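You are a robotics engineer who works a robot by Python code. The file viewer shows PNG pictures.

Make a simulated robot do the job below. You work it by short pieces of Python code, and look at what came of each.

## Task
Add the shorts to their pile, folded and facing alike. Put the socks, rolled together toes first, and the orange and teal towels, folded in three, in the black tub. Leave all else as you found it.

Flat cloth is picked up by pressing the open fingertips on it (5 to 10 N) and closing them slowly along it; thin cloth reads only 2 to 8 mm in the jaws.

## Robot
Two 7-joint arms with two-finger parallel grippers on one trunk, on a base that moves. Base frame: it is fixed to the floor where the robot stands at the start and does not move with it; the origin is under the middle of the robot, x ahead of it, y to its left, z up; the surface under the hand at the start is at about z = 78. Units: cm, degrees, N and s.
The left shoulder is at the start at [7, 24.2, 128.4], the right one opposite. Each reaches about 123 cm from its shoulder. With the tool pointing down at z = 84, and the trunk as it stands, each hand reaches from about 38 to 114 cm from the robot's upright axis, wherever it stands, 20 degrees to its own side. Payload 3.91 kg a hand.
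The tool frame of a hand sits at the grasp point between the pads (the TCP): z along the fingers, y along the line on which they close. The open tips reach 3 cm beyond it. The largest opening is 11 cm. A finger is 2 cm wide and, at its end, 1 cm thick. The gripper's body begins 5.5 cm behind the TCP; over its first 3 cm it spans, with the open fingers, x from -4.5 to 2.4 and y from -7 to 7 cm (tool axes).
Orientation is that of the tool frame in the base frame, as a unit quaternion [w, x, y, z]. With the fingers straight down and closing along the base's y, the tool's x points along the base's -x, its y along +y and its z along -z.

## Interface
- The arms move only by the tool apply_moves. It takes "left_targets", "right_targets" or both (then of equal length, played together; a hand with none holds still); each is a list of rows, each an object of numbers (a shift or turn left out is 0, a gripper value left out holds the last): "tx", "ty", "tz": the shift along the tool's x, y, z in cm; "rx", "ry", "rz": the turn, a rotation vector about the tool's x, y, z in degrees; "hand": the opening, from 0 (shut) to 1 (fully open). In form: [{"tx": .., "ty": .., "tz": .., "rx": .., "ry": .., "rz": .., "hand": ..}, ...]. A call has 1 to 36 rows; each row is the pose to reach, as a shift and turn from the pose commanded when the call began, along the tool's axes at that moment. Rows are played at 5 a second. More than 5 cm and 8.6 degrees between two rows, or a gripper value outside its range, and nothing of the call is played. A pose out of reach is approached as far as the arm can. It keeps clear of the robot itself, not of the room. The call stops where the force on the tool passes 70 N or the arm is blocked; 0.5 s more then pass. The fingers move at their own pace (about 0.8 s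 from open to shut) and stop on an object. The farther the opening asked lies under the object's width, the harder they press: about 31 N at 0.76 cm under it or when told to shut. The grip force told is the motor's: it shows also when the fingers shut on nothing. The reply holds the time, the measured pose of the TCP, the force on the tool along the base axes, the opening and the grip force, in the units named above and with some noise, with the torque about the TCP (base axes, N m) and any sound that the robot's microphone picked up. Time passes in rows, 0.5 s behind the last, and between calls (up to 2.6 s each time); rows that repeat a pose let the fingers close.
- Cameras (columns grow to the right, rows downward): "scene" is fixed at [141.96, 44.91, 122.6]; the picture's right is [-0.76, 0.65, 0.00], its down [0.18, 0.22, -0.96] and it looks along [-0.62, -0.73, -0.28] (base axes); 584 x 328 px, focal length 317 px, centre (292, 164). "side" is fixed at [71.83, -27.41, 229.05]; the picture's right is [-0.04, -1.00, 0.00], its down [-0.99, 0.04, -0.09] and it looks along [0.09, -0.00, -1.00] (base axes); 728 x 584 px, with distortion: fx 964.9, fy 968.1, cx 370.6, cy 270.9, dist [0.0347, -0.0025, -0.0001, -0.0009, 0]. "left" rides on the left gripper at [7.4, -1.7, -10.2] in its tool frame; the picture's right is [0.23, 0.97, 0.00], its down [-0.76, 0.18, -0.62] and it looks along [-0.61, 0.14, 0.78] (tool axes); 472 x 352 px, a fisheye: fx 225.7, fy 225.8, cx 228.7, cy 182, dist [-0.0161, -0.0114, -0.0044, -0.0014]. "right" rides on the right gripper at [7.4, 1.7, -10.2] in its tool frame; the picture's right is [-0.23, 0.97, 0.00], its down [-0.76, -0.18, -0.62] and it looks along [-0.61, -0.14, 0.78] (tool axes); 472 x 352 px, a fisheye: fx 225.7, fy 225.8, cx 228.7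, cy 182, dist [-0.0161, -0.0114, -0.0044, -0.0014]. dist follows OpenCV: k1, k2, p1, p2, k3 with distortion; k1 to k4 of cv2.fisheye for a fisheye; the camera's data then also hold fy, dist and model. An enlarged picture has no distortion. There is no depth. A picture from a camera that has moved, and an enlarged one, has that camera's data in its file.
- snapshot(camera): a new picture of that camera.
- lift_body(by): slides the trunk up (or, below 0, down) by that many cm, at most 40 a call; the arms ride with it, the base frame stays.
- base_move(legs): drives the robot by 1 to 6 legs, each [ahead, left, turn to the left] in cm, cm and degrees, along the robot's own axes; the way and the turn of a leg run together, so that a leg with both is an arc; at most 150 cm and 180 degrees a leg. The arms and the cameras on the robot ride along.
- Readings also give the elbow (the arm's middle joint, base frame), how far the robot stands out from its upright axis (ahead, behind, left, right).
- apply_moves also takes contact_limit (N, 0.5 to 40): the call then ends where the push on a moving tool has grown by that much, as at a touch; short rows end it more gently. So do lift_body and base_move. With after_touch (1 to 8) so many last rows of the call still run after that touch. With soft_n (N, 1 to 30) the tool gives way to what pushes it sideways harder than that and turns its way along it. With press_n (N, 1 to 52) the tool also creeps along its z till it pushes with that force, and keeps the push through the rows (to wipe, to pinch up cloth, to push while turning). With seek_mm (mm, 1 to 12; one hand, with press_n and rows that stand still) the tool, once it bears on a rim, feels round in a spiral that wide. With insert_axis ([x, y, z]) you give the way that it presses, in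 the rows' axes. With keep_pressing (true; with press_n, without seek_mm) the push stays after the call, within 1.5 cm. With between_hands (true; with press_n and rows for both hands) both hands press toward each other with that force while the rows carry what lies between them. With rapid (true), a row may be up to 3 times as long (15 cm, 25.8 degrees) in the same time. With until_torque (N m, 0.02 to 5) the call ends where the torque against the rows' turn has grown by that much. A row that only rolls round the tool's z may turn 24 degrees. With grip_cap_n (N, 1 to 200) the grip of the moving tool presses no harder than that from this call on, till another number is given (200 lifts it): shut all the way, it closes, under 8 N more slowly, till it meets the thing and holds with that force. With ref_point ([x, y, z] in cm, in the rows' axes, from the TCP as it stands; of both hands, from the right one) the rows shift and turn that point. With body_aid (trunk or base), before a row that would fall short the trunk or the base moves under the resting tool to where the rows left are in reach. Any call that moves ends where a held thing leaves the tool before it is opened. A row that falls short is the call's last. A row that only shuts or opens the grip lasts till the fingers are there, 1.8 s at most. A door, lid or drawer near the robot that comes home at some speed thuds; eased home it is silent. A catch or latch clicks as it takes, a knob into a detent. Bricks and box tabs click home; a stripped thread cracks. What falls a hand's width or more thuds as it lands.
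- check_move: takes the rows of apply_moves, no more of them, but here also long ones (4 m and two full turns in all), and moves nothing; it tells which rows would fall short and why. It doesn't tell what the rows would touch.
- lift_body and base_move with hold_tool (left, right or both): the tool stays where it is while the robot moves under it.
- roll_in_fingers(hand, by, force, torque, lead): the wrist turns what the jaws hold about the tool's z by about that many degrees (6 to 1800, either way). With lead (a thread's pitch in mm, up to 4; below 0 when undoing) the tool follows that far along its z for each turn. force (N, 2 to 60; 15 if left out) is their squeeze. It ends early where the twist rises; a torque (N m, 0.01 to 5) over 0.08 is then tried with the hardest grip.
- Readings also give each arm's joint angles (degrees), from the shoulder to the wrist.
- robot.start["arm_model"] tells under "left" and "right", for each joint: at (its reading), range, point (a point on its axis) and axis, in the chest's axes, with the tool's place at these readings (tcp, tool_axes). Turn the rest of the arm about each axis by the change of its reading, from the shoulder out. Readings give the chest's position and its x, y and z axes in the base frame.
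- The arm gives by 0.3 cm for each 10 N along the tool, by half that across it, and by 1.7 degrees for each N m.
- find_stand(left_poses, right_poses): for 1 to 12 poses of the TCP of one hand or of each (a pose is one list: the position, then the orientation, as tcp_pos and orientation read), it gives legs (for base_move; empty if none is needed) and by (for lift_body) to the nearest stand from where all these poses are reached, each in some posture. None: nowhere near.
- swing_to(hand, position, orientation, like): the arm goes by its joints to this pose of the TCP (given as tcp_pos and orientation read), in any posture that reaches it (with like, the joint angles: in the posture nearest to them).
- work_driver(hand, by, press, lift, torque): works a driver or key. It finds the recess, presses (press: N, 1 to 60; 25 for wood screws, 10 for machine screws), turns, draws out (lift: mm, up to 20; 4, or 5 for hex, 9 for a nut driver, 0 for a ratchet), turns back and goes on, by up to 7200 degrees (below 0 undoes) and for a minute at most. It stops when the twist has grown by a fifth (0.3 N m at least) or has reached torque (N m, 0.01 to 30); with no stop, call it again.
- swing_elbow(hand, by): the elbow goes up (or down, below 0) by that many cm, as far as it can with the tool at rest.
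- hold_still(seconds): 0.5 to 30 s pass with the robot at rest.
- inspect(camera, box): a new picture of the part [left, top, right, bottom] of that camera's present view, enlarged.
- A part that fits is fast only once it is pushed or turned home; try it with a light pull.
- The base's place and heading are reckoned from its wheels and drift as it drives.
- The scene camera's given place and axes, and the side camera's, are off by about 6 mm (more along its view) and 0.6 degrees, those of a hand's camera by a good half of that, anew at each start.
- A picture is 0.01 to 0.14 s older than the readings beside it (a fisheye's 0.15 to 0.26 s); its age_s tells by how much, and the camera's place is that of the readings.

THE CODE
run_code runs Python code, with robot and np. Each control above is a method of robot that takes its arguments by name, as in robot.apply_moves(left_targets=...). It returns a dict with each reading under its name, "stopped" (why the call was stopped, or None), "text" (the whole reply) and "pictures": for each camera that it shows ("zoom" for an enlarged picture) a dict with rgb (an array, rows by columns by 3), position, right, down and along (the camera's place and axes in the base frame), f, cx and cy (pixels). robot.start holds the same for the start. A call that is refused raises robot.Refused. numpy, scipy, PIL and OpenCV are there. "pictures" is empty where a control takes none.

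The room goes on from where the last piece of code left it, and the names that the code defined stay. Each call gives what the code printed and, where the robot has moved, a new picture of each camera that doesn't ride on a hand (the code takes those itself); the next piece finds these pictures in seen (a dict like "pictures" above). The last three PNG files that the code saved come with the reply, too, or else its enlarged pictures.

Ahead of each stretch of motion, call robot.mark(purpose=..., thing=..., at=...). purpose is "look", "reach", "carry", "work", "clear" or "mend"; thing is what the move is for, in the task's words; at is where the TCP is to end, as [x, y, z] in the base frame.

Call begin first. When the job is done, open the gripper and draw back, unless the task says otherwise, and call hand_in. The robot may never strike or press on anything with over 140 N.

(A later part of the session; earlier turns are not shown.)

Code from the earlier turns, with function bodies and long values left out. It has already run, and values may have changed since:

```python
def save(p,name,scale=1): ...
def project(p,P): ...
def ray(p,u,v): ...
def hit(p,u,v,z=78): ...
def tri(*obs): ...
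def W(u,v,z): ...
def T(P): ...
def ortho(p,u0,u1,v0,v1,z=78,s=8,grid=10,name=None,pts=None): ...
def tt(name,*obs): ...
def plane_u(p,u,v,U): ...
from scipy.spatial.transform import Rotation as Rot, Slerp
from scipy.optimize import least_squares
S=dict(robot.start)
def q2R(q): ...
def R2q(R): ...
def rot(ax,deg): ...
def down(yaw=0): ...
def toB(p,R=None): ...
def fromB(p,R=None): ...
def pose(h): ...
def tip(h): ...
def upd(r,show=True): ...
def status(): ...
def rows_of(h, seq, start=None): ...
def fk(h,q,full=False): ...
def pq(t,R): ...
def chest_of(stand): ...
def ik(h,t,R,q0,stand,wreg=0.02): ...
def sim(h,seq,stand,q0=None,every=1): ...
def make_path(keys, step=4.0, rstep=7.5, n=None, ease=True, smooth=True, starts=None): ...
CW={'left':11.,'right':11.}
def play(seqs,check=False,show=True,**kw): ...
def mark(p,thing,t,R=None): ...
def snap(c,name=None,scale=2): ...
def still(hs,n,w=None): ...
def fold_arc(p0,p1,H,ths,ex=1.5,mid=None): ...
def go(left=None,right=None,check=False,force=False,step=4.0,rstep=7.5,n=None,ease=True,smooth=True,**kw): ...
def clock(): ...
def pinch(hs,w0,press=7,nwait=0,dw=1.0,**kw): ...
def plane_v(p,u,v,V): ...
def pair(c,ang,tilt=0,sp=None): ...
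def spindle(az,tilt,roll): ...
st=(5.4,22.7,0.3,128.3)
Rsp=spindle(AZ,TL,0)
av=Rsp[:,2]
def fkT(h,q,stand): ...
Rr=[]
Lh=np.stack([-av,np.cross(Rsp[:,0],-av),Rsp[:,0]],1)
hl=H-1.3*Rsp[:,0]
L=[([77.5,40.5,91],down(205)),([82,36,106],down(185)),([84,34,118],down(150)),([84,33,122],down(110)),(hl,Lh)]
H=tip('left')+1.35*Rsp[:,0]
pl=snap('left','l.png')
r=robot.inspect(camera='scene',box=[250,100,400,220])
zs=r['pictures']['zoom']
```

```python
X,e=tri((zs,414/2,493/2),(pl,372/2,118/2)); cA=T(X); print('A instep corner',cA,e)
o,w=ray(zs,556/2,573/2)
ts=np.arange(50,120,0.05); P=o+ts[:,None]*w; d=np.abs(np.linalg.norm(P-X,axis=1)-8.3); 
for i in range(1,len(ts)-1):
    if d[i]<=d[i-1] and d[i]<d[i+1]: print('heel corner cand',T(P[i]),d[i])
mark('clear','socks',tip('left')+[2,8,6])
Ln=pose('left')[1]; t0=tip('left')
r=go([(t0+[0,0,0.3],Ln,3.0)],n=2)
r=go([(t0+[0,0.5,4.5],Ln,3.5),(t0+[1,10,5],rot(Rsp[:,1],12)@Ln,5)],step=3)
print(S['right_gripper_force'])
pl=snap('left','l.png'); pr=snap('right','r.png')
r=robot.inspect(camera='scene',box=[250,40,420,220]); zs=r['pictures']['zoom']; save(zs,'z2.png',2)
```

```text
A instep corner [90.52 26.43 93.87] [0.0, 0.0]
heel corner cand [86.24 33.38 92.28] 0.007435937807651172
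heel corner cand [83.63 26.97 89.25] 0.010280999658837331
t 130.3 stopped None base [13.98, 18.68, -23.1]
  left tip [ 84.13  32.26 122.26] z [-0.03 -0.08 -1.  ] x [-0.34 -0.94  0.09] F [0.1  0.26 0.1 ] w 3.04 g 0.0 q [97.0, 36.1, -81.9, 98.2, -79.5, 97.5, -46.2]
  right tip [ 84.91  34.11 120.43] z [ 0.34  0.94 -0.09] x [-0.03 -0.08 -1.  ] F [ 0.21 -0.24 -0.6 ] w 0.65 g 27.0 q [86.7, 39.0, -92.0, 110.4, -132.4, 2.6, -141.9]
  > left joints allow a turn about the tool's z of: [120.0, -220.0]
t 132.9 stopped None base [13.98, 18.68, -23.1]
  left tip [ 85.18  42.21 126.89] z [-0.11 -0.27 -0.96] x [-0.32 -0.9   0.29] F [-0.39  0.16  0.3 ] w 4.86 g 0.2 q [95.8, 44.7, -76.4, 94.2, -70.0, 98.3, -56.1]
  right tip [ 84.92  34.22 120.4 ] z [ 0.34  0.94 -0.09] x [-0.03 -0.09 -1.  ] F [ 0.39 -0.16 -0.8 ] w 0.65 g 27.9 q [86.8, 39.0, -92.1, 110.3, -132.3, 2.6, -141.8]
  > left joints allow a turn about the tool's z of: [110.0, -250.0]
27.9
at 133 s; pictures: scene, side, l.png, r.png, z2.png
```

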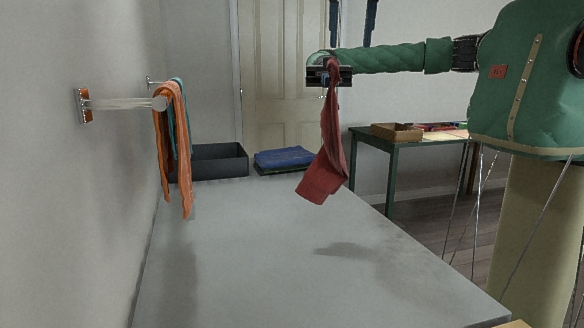

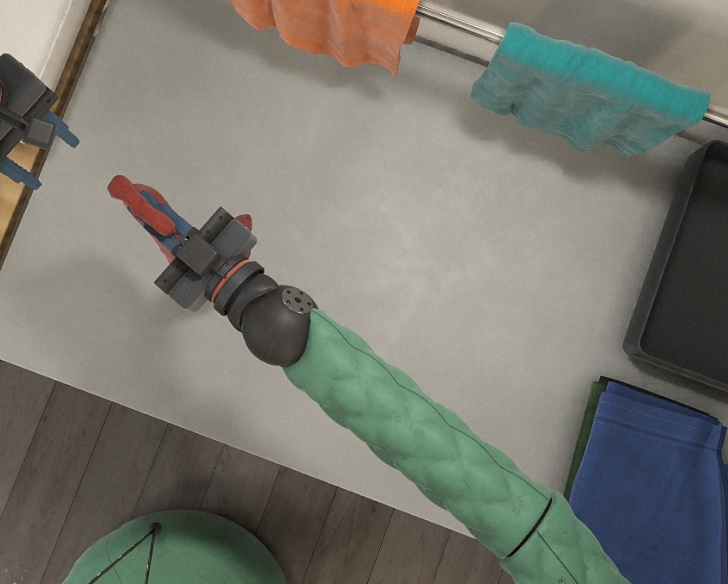

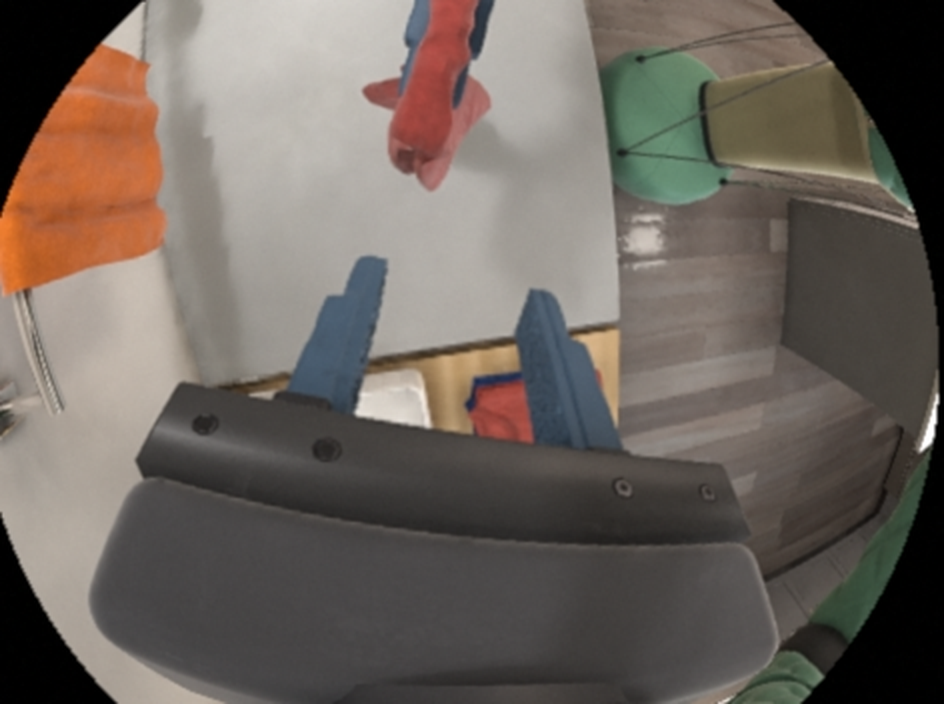

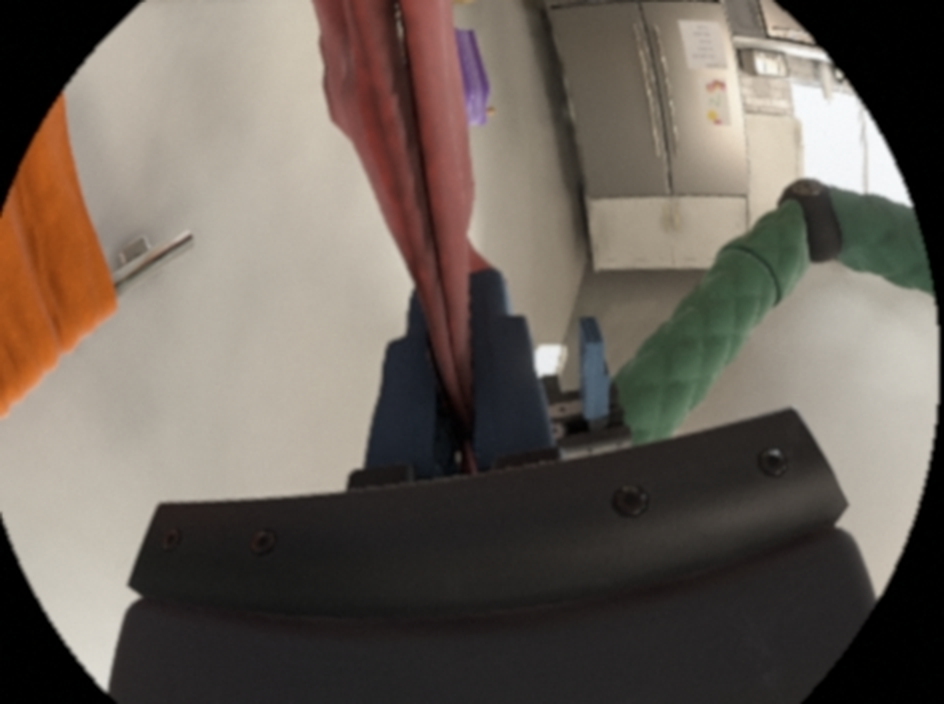

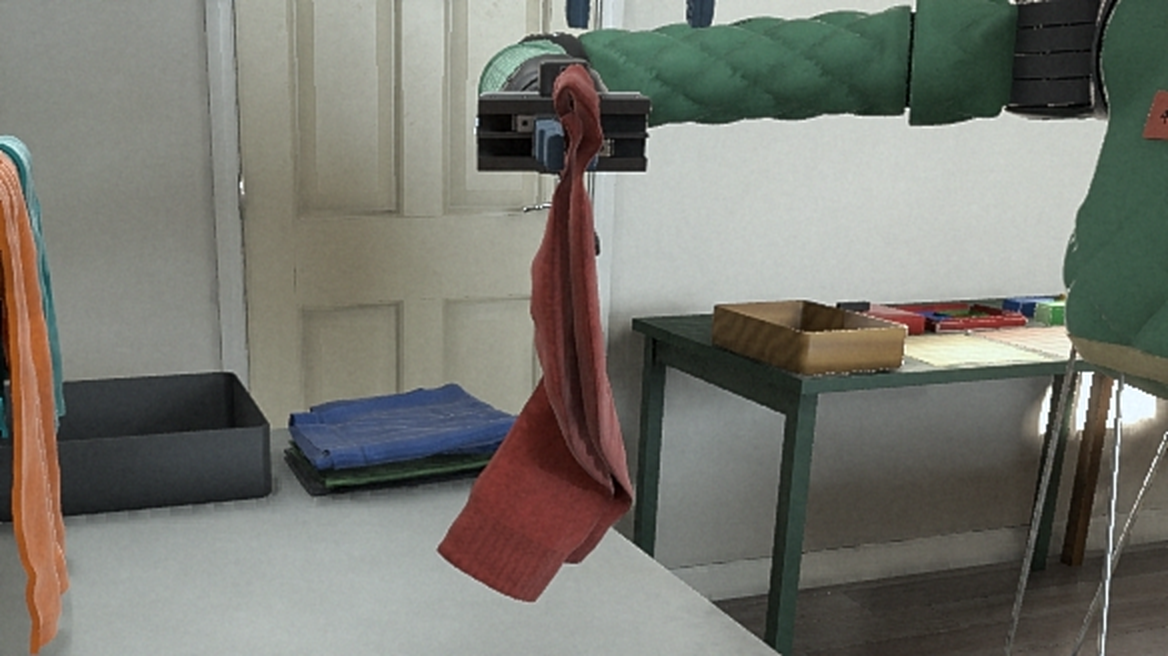

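```python
Rc=spindle(-8,-24,180); gc=np.array([85.1,25.6,94.5]); zc=Rc[:,2]
Rfeed=np.stack([-Rsp[:,0],np.cross(-av,-Rsp[:,0]),-av],1)
print(Rc,Rfeed,np.linalg.det(Rfeed))
L=[([79,42,112],spindle(-70,35,180),6),([74,33,96],spindle(-30,0,180),7),(gc-7*zc,Rc,7)]
ql=sim('left',[(tip('left'),pose('left')[1])]+L+[(gc+2.5*zc,Rc),(H+[0,0,-24],spindle(-60,-10,180)),(H+24*Rsp[:,0]-2.5*av,Rfeed)],st)
seq=[]
for ph,rad in ((0,14),(60,12),(120,10),(180,8),(240,6),(280,5)):
    Q=rot(av,-ph); seq.append((H+rad*(Q@Rsp[:,0])-2.5*av,Q@Rfeed))
sim('left',seq,st,q0=ql)
go(L,check=True)
```

```text
[[-0.4  -0.14  0.9 ]
 [ 0.06 -0.99 -0.13]
 [ 0.91  0.    0.41]] [[ 0.03 -0.94 -0.34]
 [ 0.08  0.34 -0.94]
 [ 1.    0.    0.09]] 1.0
left 0 [ 85.  42. 127.] [ 98.  44. -80.  93. -69.  97. -57.] err 0.0 0.0 elbow [ 54.  82. 134.]
left 1 [ 79  42 112] [ 79.  66. -80. 116. -70.  41. -31.] err 0.0 0.0 elbow [ 38.  95. 124.]
left 2 [74 33 96] [ 54.  56. -91. 127. -47. -46. -74.] err 0.0 0.0 elbow [ 39.  90. 108.]
left 3 [79. 26. 92.] [ 44.  36. -88. 108. -73. -75. -70.] err 0.0 0.0 elbow [45. 76. 95.]
left 4 [87. 25. 96.] [ 49.  33. -85. 102. -68. -70. -69.] err 0.0 0.0 elbow [49. 73. 97.]
left 5 [84. 32. 97.] [  79.   49. -116.  104. -106.  -41.   -1.] err 0.0 0.0 elbow [ 50.  86. 119.]
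left 6 [83. 28. 97.] [  93.   30. -136.   81. -147.  -76.   44.] err 0.0 0.0 elbow [ 61.  72. 128.]
left 0 [ 83.  29. 107.] [ 100.   34. -133.   86. -148.  -73.   50.] err 0.0 0.0 elbow [ 59.  75. 134.]
left 1 [ 93.  26. 115.] [  98.   29. -122.   71. -152.  -77.    4.] err 0.0 0.0 elbow [ 61.  71. 132.]
left 2 [ 92.  27. 126.] [ 102.   34. -115.   77. -156.  -74.  -47.] err 0.0 0.0 elbow [ 59.  75. 136.]
left 3 [ 84.  30. 129.] [ 104.   44. -112.   91. -159.  -68. -105.] err 0.0 0.0 elbow [ 53.  82. 137.]
left 4 [ 79.  32. 124.] [ 102.   49. -112.   99. -162.  -65. -169.] err 0.0 0.0 elbow [ 51.  86. 134.]
left 5 [ 79.  31. 120.] [  94.   48. -101.   95. -162.  -67. -170.] err 7.4 34.9 elbow [ 51.  85. 130.]
rows 21 every row is in reach
at 133 s; pictures: scene, side
```

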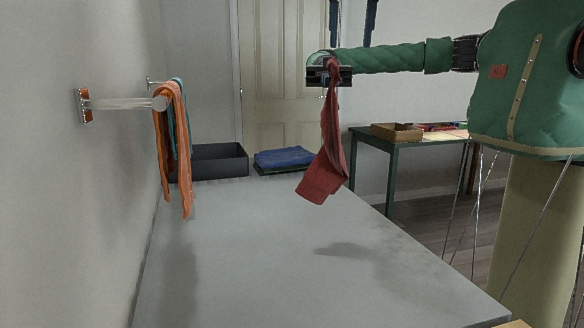

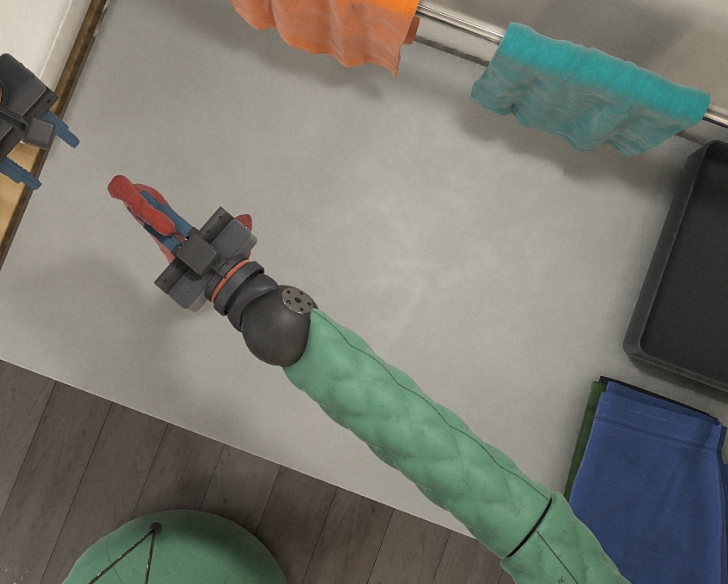

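```python
chain=L+[(gc+2.5*zc,Rc),(H+[0,0,-24],spindle(-60,-15,180)),(H+24*Rsp[:,0]-2.5*av,Rfeed)]
for ph,rad in ((0,14),(60,12),(120,10),(180,8),(215,6)):
    Q=rot(av,-ph); chain.append((H+rad*(Q@Rsp[:,0])+4*av,Q@Rfeed))
print(robot.check_move(left_targets=rows_of('left',[(c[0],c[1],None) for c in chain]))['text'])
L=[([78,43,112],spindle(-70,35,180),6),([72,33,96],spindle(-30,0,180),7),(gc-8*zc,Rc,7)]
mark('reach','socks',gc+2.5*zc,Rc)
r=go(L)
pl=snap('left','l.png')
r=robot.inspect(camera='scene',box=[250,100,420,240]); zs=r['pictures']['zoom']; save(zs,'z2.png',2)
```

```text
left hand would fall short: row 10, 11 (row 10: joint 3, 5 at its end (1 is at the shoulder); short by 6.6 cm and 221.0 degrees; another posture of the arm reaches the last pose; with body_aid the robot looks for a place from which the rows are in reach)
t 138.7 stopped None base [13.97, 18.69, -23.1]
  left tip [77.63 26.5  91.68] z [ 0.9  -0.13  0.41] x [-0.41  0.06  0.91] F [1.08 0.03 2.2 ] w 6.95 g 0.0 q [-6.6, -3.7, -16.8, 108.9, -156.4, -12.7, -31.5]
  right tip [ 84.72  34.12 120.46] z [ 0.34  0.94 -0.09] x [-0.03 -0.08 -1.  ] F [ 0.53 -0.21 -0.9 ] w 0.65 g 27.4 q [86.9, 38.7, -92.7, 109.6, -132.2, 2.0, -141.8]
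  > left joints allow a turn about the tool's z of: [140.0, -240.0]
  > the left forearm leant on something, up to 28 N
at 139 s; pictures: scene, side, l.png, z2.png
```

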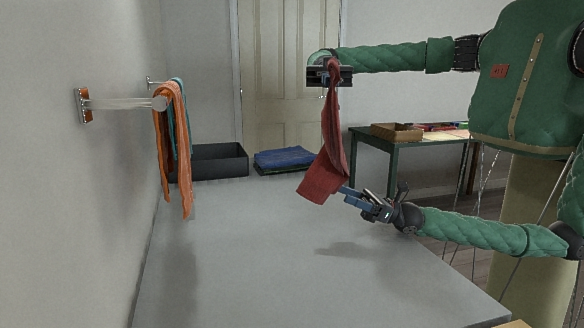

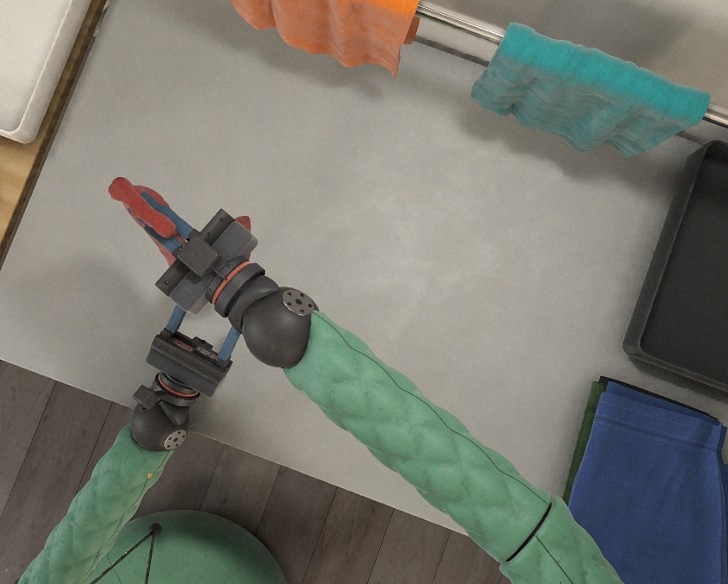

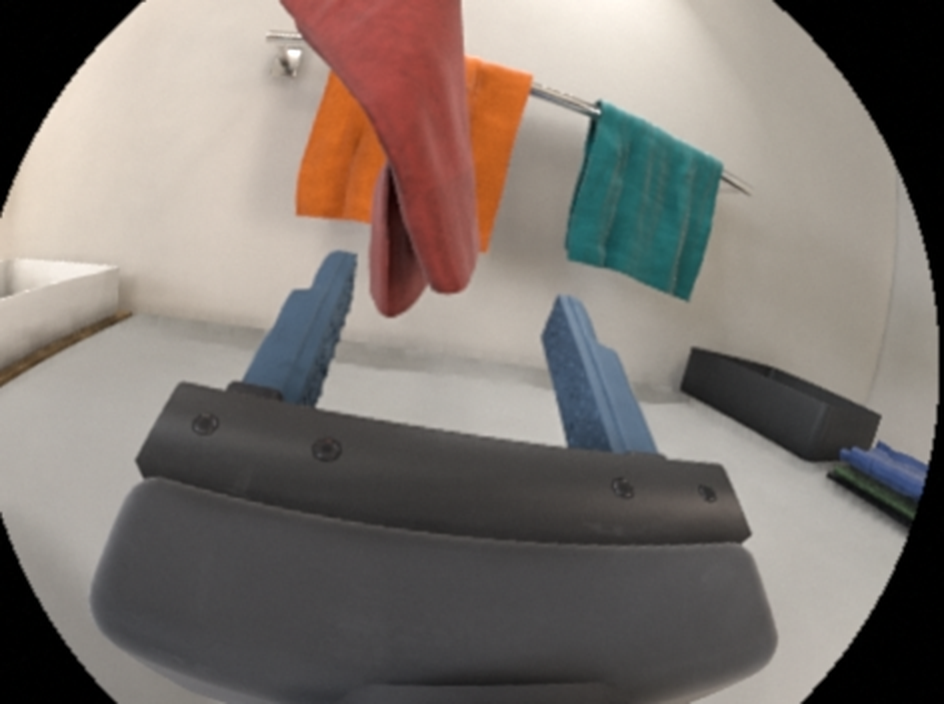

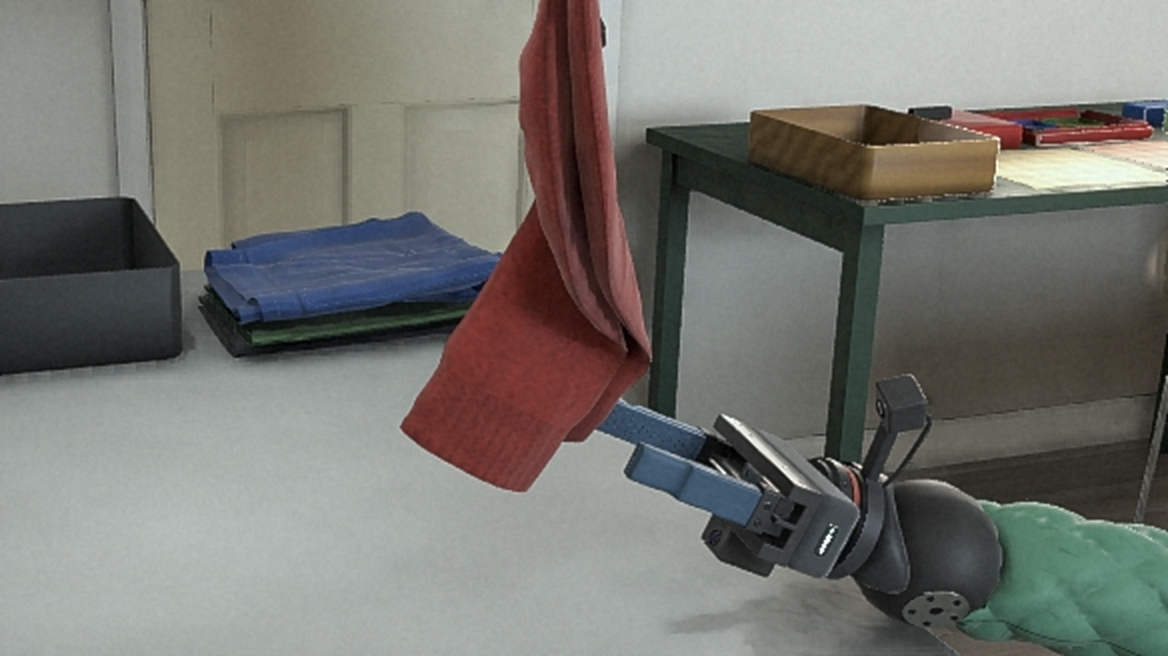

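```python
print('elbow',fromB(S['left_elbow']))
mark('mend','socks',tip('left')+[0,0,10],Rc)
tR=H+2.2*av+[0,0,10]; H=H+[0,0,10]; gc=gc+[0,0,10]
r=go([(gc-8*zc,Rc)],[(tR,Rsp)],step=3)
print('elbow',fromB(S['left_elbow']),fromB(S['right_elbow']))
q=np.array(S['left_joint angles'])
# postures along the elbow's swing for this pose
def ik_el(h,t,R,q0,stand,zel):
    c,C=chest_of(stand); p=np.asarray(t,float)-3*R[:,2]; pc=C.T@(p-c); Rc_=C.T@R
    def f(q):
        pp,RR,pts=fk(h,q,True)
        return np.r_[pp-pc,np.degrees(Rot.from_matrix(RR@Rc_.T).as_rotvec())*0.5,0.3*((C@pts[3]+c)[2]-zel),0.001*(q-q0)]
    s=least_squares(f,q0); return s.x,np.linalg.norm(f(s.x)[:7]),C@fk(h,s.x,True)[2][3]+c
for zel in (80,85,90,95,100,105,110,115,120):
    q,e,el=ik_el('left',gc+2.5*zc,Rc,q,st,zel); print(zel,np.round(q),round(e,1),np.round(el))
```

```text
elbow [ 9.65 42.42 74.9 ]
t 142.9 stopped None base [13.97, 18.68, -23.1]
  left tip [ 78.13  26.71 100.86] z [ 0.91 -0.13  0.4 ] x [-0.39  0.06  0.92] F [0.77 0.23 1.7 ] w 6.95 g 0.0 q [0.3, 6.6, -25.6, 117.6, -84.9, -18.4, -96.6]
  right tip [ 85.11  34.08 130.25] z [ 0.34  0.94 -0.09] x [-0.03 -0.08 -1.  ] F [ 0.67 -0.04 -1.  ] w 0.65 g 27.8 q [100.2, 38.4, -98.2, 109.8, -126.7, 1.0, -136.6]
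  > left joints allow a turn about the tool's z of: [80.0, -140.0]
  > right joints allow a turn about the tool's z of: [360.0, -70.0]
  > the left forearm leant on something, up to 48 N
  > hardest press of base, trunk or arm so far: 46 N
elbow [16.02 51.61 74.9 ] [ 56.63 -32.16 136.2 ]
80 [ 20.  17. -39. 110. -71. -35. -96.] 0.0 [33. 61. 80.]
85 [ 28.  25. -50. 110. -69. -46. -90.] 0.0 [39. 67. 85.]
90 [ 36.  30. -61. 110. -66. -54. -86.] 0.0 [43. 71. 90.]
95 [ 44.  33. -71. 110. -63. -61. -82.] 0.0 [47. 74. 95.]
100 [ 52.  35. -81. 110. -60. -68. -78.] 0.0 [ 50.  75. 100.]
105 [ 60.  35. -90. 110. -57. -74. -74.] 0.0 [ 53.  75. 105.]
110 [  68.   34. -100.  110.  -54.  -80.  -70.] 0.0 [ 56.  75. 110.]
115 [  76.   33. -109.  110.  -50.  -85.  -65.] 0.0 [ 58.  74. 115.]
120 [  83.   30. -118.  110.  -46.  -90.  -61.] 0.0 [ 60.  72. 120.]
at 143 s; hardest press of base, trunk or arm so far: 46 N; pictures: scene, side
```

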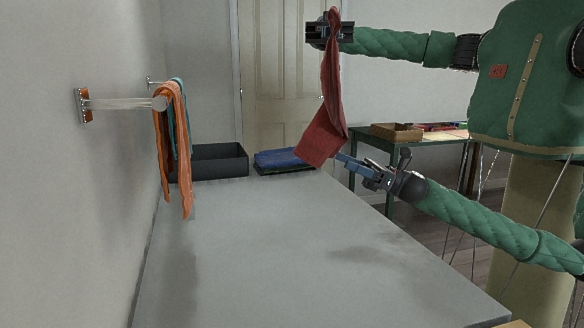

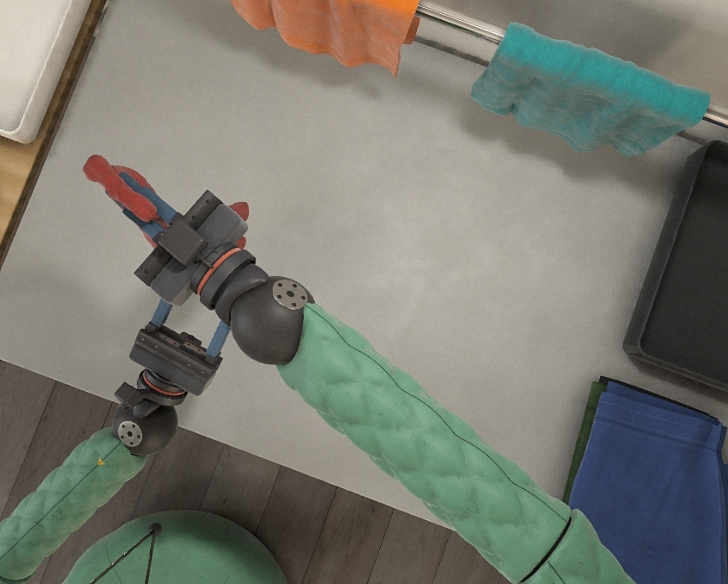

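```python
r=upd(robot.swing_elbow(hand='left',by=40))
print('elbow',fromB(S['left_elbow']))
pl=snap('left','l.png')
r=robot.inspect(camera='scene',box=[250,70,420,210]); zs=r['pictures']['zoom']; save(zs,'z2.png',2)
```

```text
t 148.4 stopped None base [13.97, 18.68, -23.1]
  left tip [ 78.13  26.79 100.86] z [ 0.91 -0.13  0.4 ] x [-0.4   0.06  0.92] F [0.76 0.   1.7 ] w 6.95 g 0.1 q [74.3, 34.1, -117.2, 117.9, -54.6, -95.5, -66.1]
  right tip [ 85.1   34.16 130.28] z [ 0.34  0.94 -0.08] x [-0.03 -0.08 -1.  ] F [ 0.45 -0.02 -1.  ] w 0.65 g 27.1 q [99.2, 38.7, -96.9, 110.2, -127.0, 1.5, -136.9]
  > hardest press of base, trunk or arm so far: 46 N
elbow [ 56.71  74.66 114.6 ]
at 148 s; hardest press of base, trunk or arm so far: 46 N; pictures: scene, side, l.png, z2.png
```

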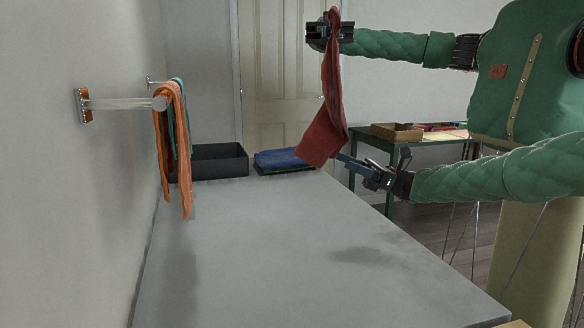

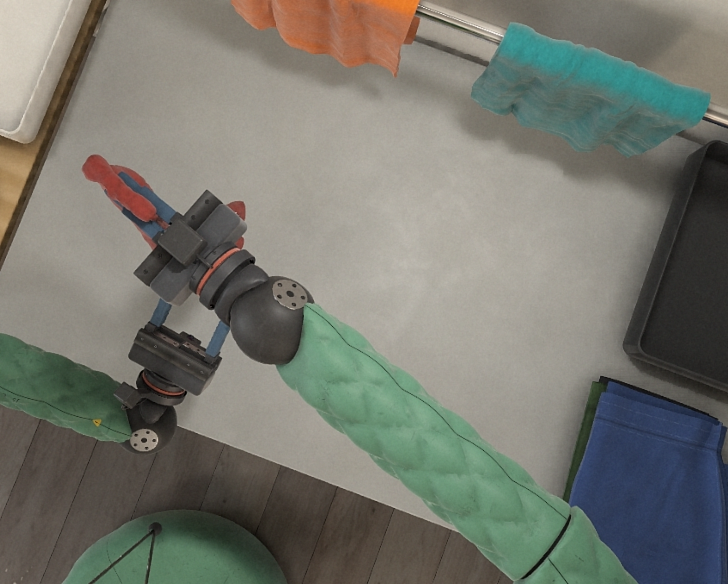

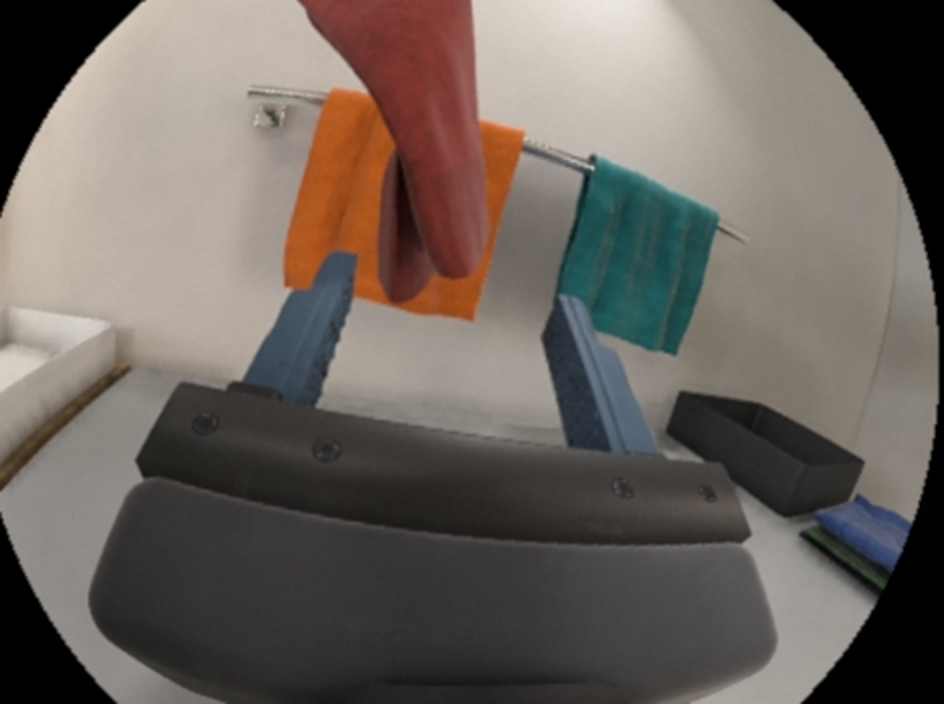

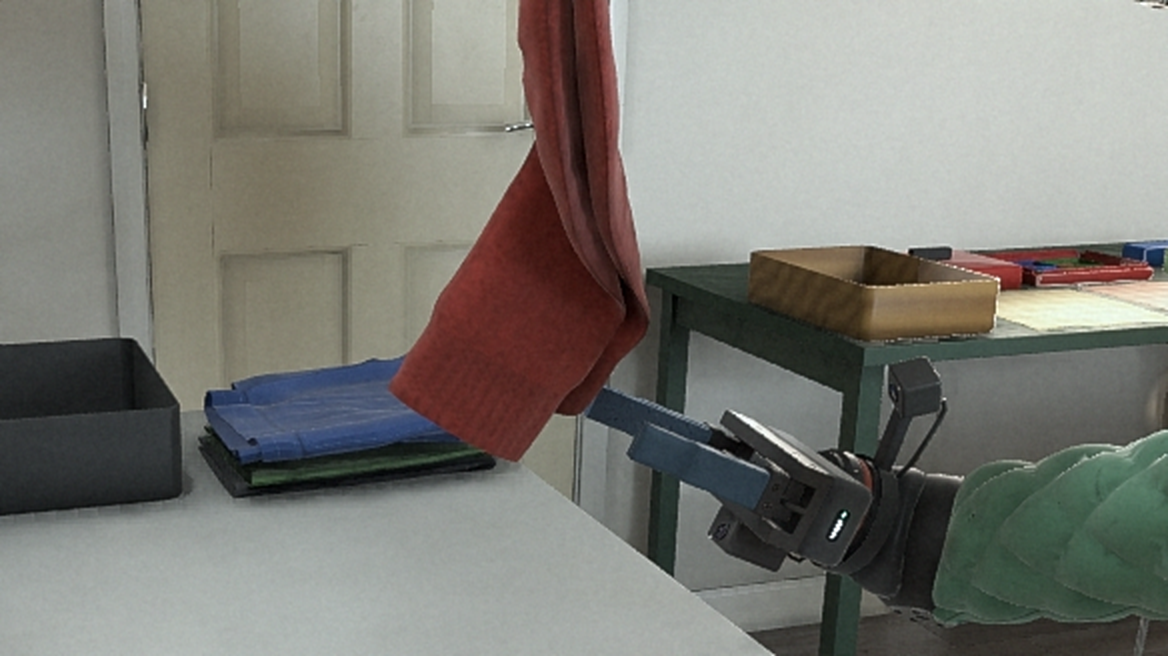

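```python
g=tip('left')+9.5*zc+np.array([-0.3,0.4,0.8])
mark('reach','socks',g,Rc)
r=go([(g,Rc)],step=2.5)
print('elbow',fromB(S['left_elbow']))
r=upd(robot.apply_moves(left_targets=[{'hand':0.3},{'hand':0.0}])); CW['left']=0
pl=snap('left','l.png')
r=robot.inspect(camera='scene',box=[250,70,420,210]); zs=r['pictures']['zoom']; save(zs,'z2.png',2)
```

```text
t 150.6 stopped None base [13.98, 18.68, -23.1]
  left tip [ 86.36  25.99 105.53] z [ 0.91 -0.12  0.41] x [-0.4   0.05  0.91] F [0.59 0.15 2.  ] w 6.95 g 0.1 q [78.3, 33.2, -113.1, 112.1, -49.0, -88.7, -64.4]
  right tip [ 85.12  34.14 130.27] z [ 0.34  0.94 -0.08] x [-0.03 -0.08 -1.  ] F [ 0.39 -0.16 -1.  ] w 0.65 g 27.5 q [99.3, 38.7, -96.9, 110.2, -127.0, 1.5, -136.9]
  > left joints allow a turn about the tool's z of: [130.0, -310.0]
  > hardest press of base, trunk or arm so far: 46 N
elbow [ 58.19  73.78 117.8 ]
t 151.8 stopped None base [13.98, 18.68, -23.1]
  left tip [ 86.38  25.91 105.54] z [ 0.91 -0.12  0.41] x [-0.4   0.05  0.91] F [0.72 0.09 2.2 ] w 0.42 g 31.0 q [78.3, 33.1, -113.0, 112.1, -48.9, -88.7, -64.5]
  right tip [ 85.12  34.15 130.27] z [ 0.34  0.94 -0.08] x [-0.03 -0.08 -1.  ] F [ 0.26 -0.1  -1.  ] w 0.65 g 27.3 q [99.3, 38.7, -96.9, 110.2, -127.0, 1.5, -136.9]
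  > left joints allow a turn about the tool's z of: [130.0, -310.0]
  > hardest press of base, trunk or arm so far: 46 N
at 152 s; hardest press of base, trunk or arm so far: 46 N; pictures: scene, side, l.png, z2.png
```

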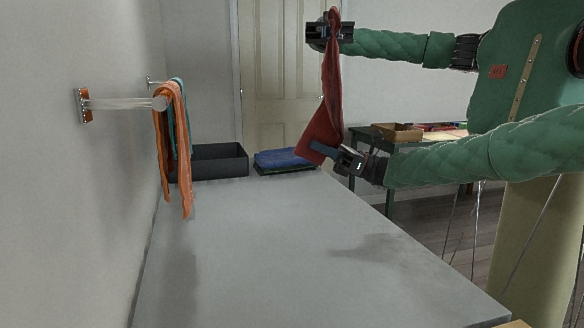

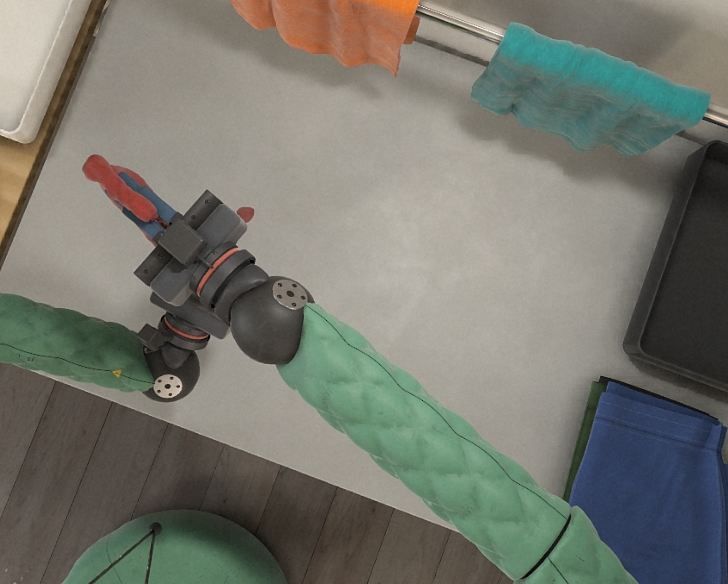

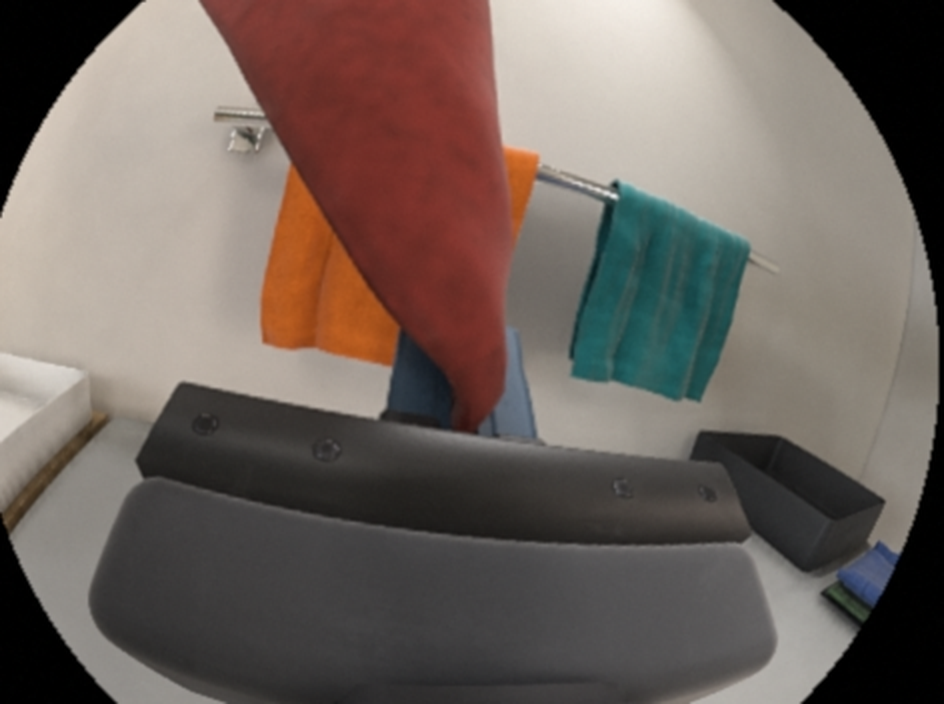

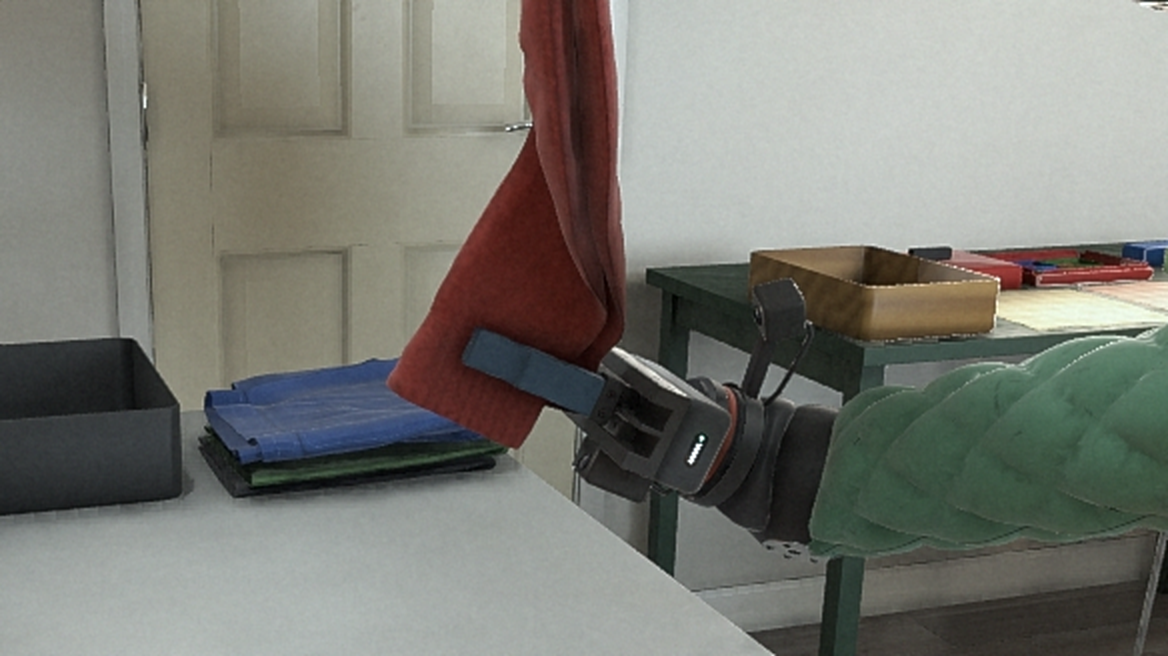

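```python
def rollrows(tot,stp=24):
    n=int(np.ceil(abs(tot)/stp)); return [{'rz':float(((tot*(i+1)/n)+180)%360-180)} for i in range(n)]
print(robot.check_move(right_targets=rollrows(620))['text'])
H=tip('right')-2.2*av; xd=Rsp[:,0]
def feed(ph,rad,ax=-1.2,hph=None):
    Q=rot(av,-ph); return (H+rad*(Q@xd)+ax*av, rot(av,-(ph if hph is None else hph))@Rfeed)
Lf=[(np.array([86,28,106.2]),spindle(-45,-22,180)),(np.array([84.5,29.5,106.3]),spindle(-80,-14,180)),feed(0,24.2)]
print(Lf[-1][0])
go(Lf,check=True)
go(Lf+[feed(45,20),feed(90,15),feed(135,10),feed(180,9)],check=True)
q=np.array(S['left_joint angles'])
for k in Lf: q,ep,er,el=ik('left',k[0],k[1],q,st); print(np.round(q),np.round(el))
for zel in (110,120,130,140):
    qq,e,el=ik_el('left',Lf[-1][0],Lf[-1][1],q,st,zel); print(zel,np.round(qq),round(e,1),np.round(el))
```

```text
right hand would fall short: row 8, 9, 10, 11, 12, 23, 24, 25, 26 (row 8: joint 5, 7 at its end (1 is at the shoulder); short by 0.1 cm and 95.0 degrees; another posture of the arm reaches the last pose; with body_aid the robot looks for a place from which the rows are in reach)
[ 83.24  28.98 106.46]
rows 16 every row is in reach
rows 40 every row is in reach
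[  89.   42. -124.  110.  -75.  -60.  -26.] [ 55.  81. 125.]
[ 103.   37. -141.   99. -112.  -62.   20.] [ 57.  78. 135.]
[ 106.   28. -145.   86. -138.  -79.   43.] [ 61.  71. 138.]
110 [  64.   41.  -76.   86. -192.  -68.   83.] 0.0 [ 52.  80. 110.]
120 [  80.   42. -100.   86. -173.  -68.   69.] 0.0 [ 55.  81. 120.]
130 [  95.   37. -125.   86. -155.  -72.   55.] 0.0 [ 58.  77. 130.]
140 [ 108.   25. -150.   86. -134.  -81.   41.] 0.0 [ 61.  69. 140.]
at 152 s; hardest press of base, trunk or arm so far: 46 N; pictures: scene, side
```

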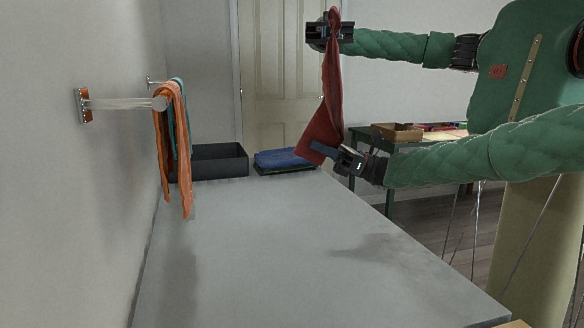

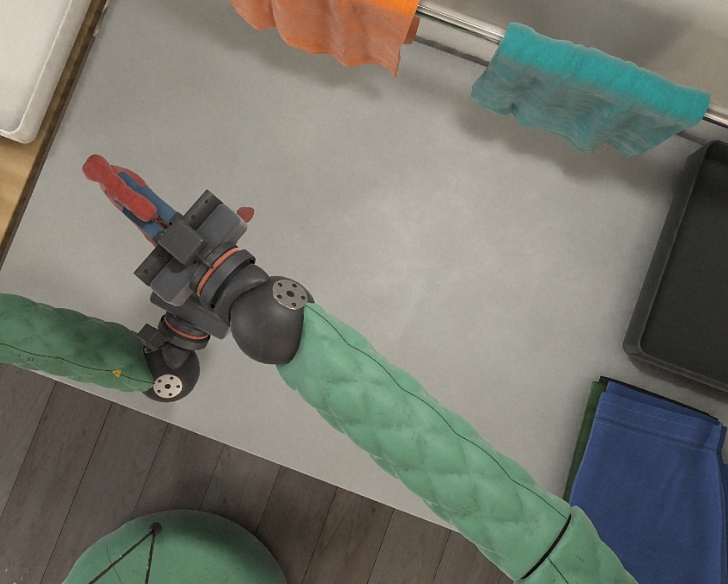

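```python
try: print(robot.check_move(right_targets=[{'rz':24.*(i+1)} for i in range(26)])['text'])
except Exception as ex: print(ex)
mark('work','socks',Lf[-1][0],Lf[-1][1])
r=go(Lf,rstep=7)
print('elbow',fromB(S['left_elbow']))
pl=snap('left','l.png'); pr=snap('right','r.png')
r=robot.inspect(camera='scene',box=[250,0,420,190]); zs=r['pictures']['zoom']; save(zs,'z2.png',2)
```

```text
408.0 is not a number from -400 to 400
t 155.9 stopped None base [13.97, 18.68, -23.1]
  left tip [ 83.32  29.07 106.47] z [-0.34 -0.94  0.09] x [0.03 0.08 1.  ] F [-1.64  0.27  0.1 ] w 0.42 g 31.3 q [100.4, 34.7, -133.3, 86.9, -148.1, -73.5, 49.5]
  right tip [ 85.12  34.22 130.26] z [ 0.34  0.94 -0.08] x [-0.03 -0.08 -1.  ] F [ 0.47 -0.34 -0.6 ] w 0.65 g 27.4 q [99.3, 38.8, -96.7, 110.4, -126.9, 1.7, -137.0]
  > left joints allow a turn about the tool's z of: [230.0, -130.0]
  > hardest press of base, trunk or arm so far: 46 N
elbow [ 58.02  75.67 134.4 ]
at 156 s; hardest press of base, trunk or arm so far: 46 N; pictures: scene, side, l.png, r.png, z2.png
```

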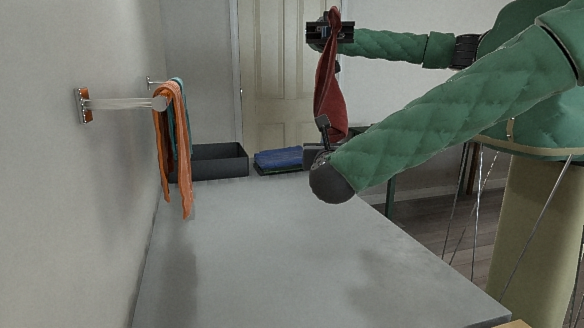

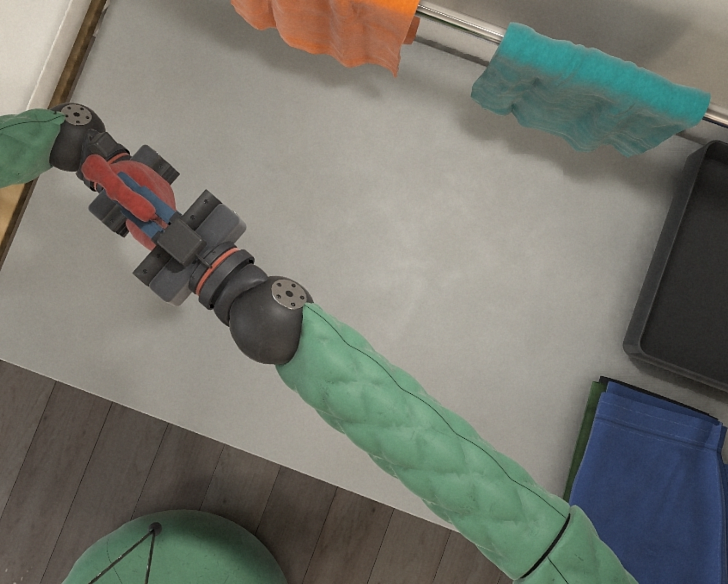

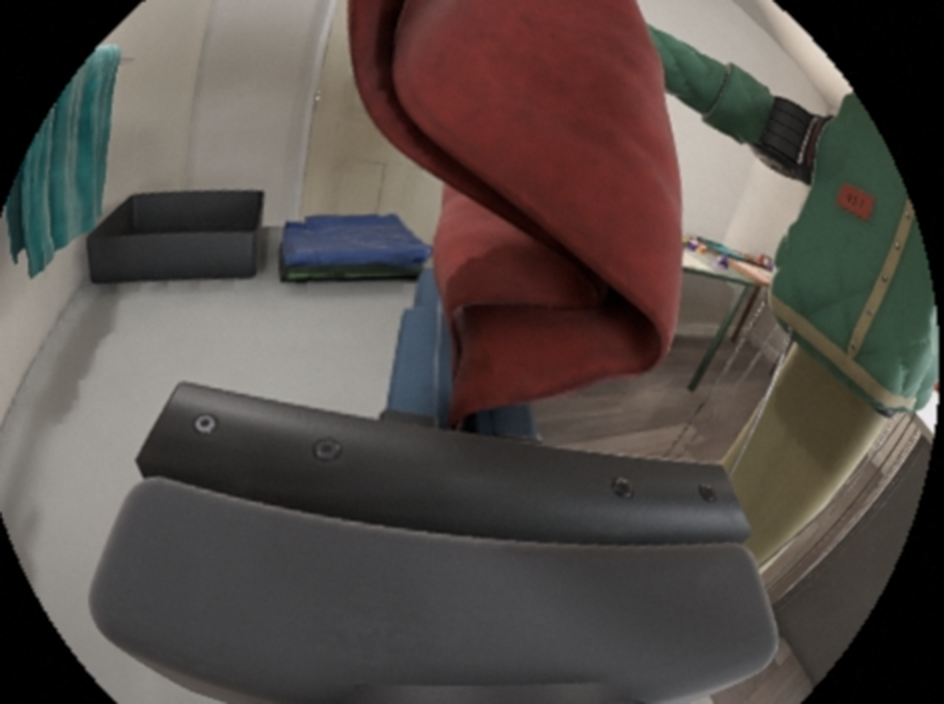

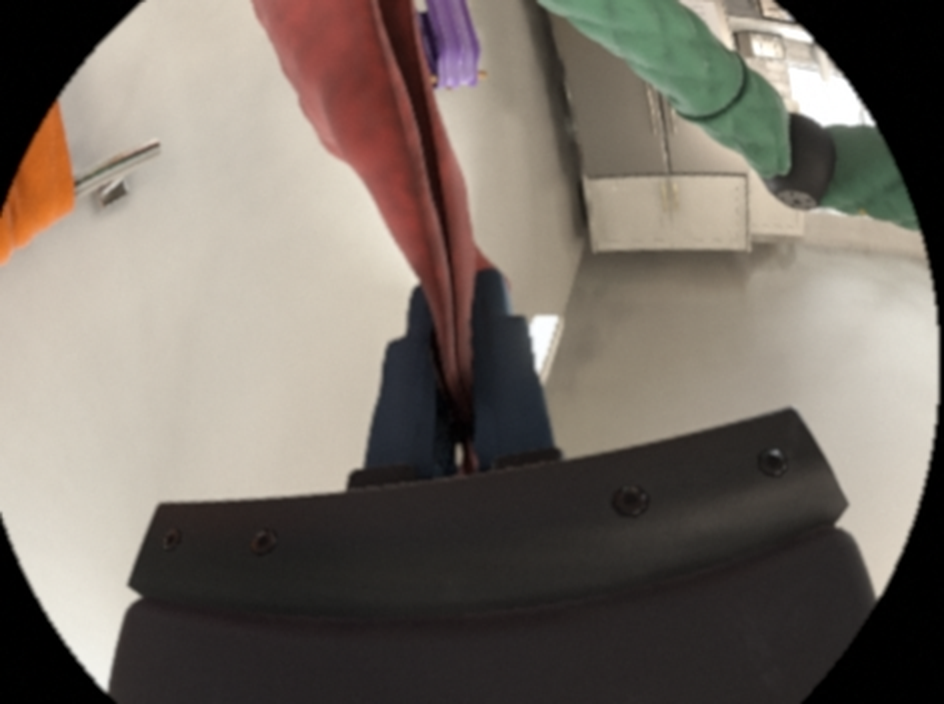

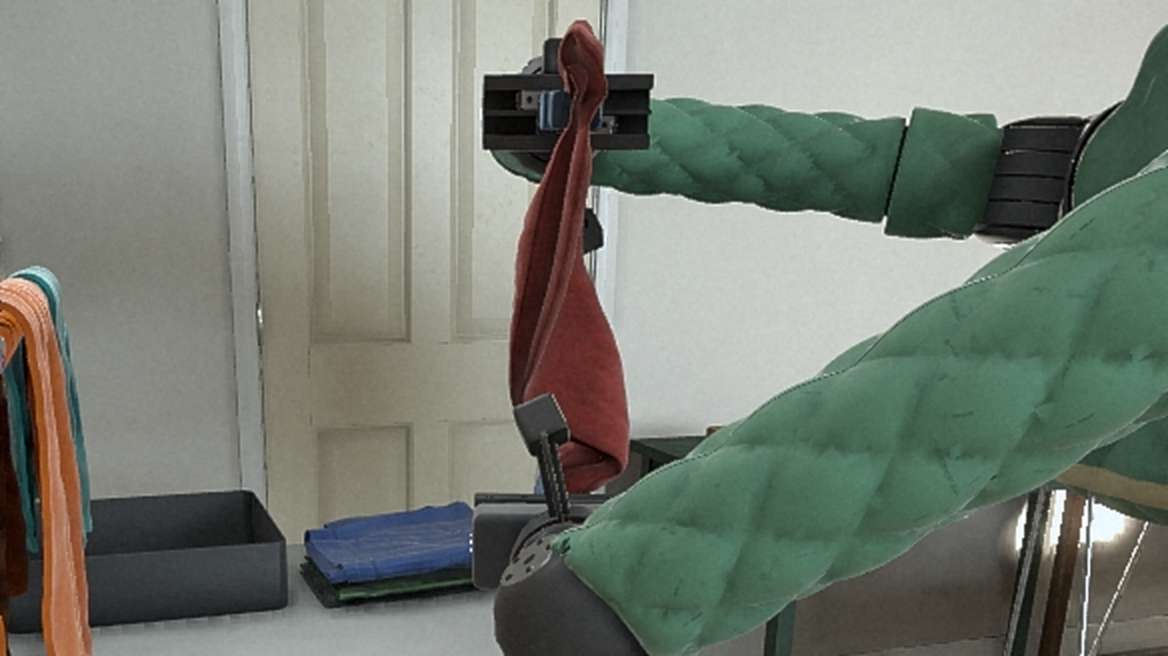

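```python
TH=0.0; tR=tip('right'); Rsp0=pose('right')[1]
def wind(dth,lseq):
    # right rolls by dth while the left follows lseq (list of (tip,R)); equal length
    global TH
    n=len(lseq); w=np.ones(n); w[0]=w[-1]=0.5; f=np.cumsum(w)/w.sum()
    rr=[{'rz':float(dth*x)} for x in f]
    ll=rows_of('left',[(k[0],k[1],None) for k in lseq])
    txt=robot.check_move(left_targets=ll,right_targets=rr)['text']
    if 'every row' not in txt: raise RuntimeError(txt)
    r=upd(robot.apply_moves(left_targets=ll,right_targets=rr)); TH+=dth
    print('TH',TH,'elbows',fromB(S['left_elbow']),fromB(S['right_elbow'])); return r
def ease(n): w=np.ones(n); w[0]=w[-1]=0.5; return np.cumsum(w)/w.sum()
mark('work','socks',feed(0,21)[0],Rfeed)
r=wind(180,[feed(0,24.2-3.4*x) for x in ease(11)])
pl=snap('left','l.png'); pr=snap('right','r.png')
r=robot.inspect(camera='scene',box=[260,0,410,160]); zs=r['pictures']['zoom']; save(zs,'z2.png',2)
```

```text
t 159.5 stopped None base [13.98, 18.68, -23.1]
  left tip [ 83.25  29.22 109.81] z [-0.35 -0.93  0.09] x [0.03 0.09 1.  ] F [-1.88  0.06  0.7 ] w 0.42 g 31.0 q [102.7, 35.5, -132.9, 88.3, -148.1, -73.3, 51.0]
  right tip [ 85.15  34.04 130.31] z [ 0.34  0.94 -0.09] x [0.03 0.08 1.  ] F [ 1.01 -0.32 -1.7 ] w 0.65 g 27.1 q [101.6, 38.7, -99.6, 110.4, -22.0, -0.8, -60.7]
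  > left joints allow a turn about the tool's z of: [230.0, -120.0]
  > right joints allow a turn about the tool's z of: [360.0, -250.0]
  > hardest press of base, trunk or arm so far: 46 N
TH 180.0 elbows [ 57.34  76.24 136.4 ] [ 56.3  -32.41 137.2 ]
at 160 s; hardest press of base, trunk or arm so far: 46 N; pictures: scene, side, l.png, r.png, z2.png
```

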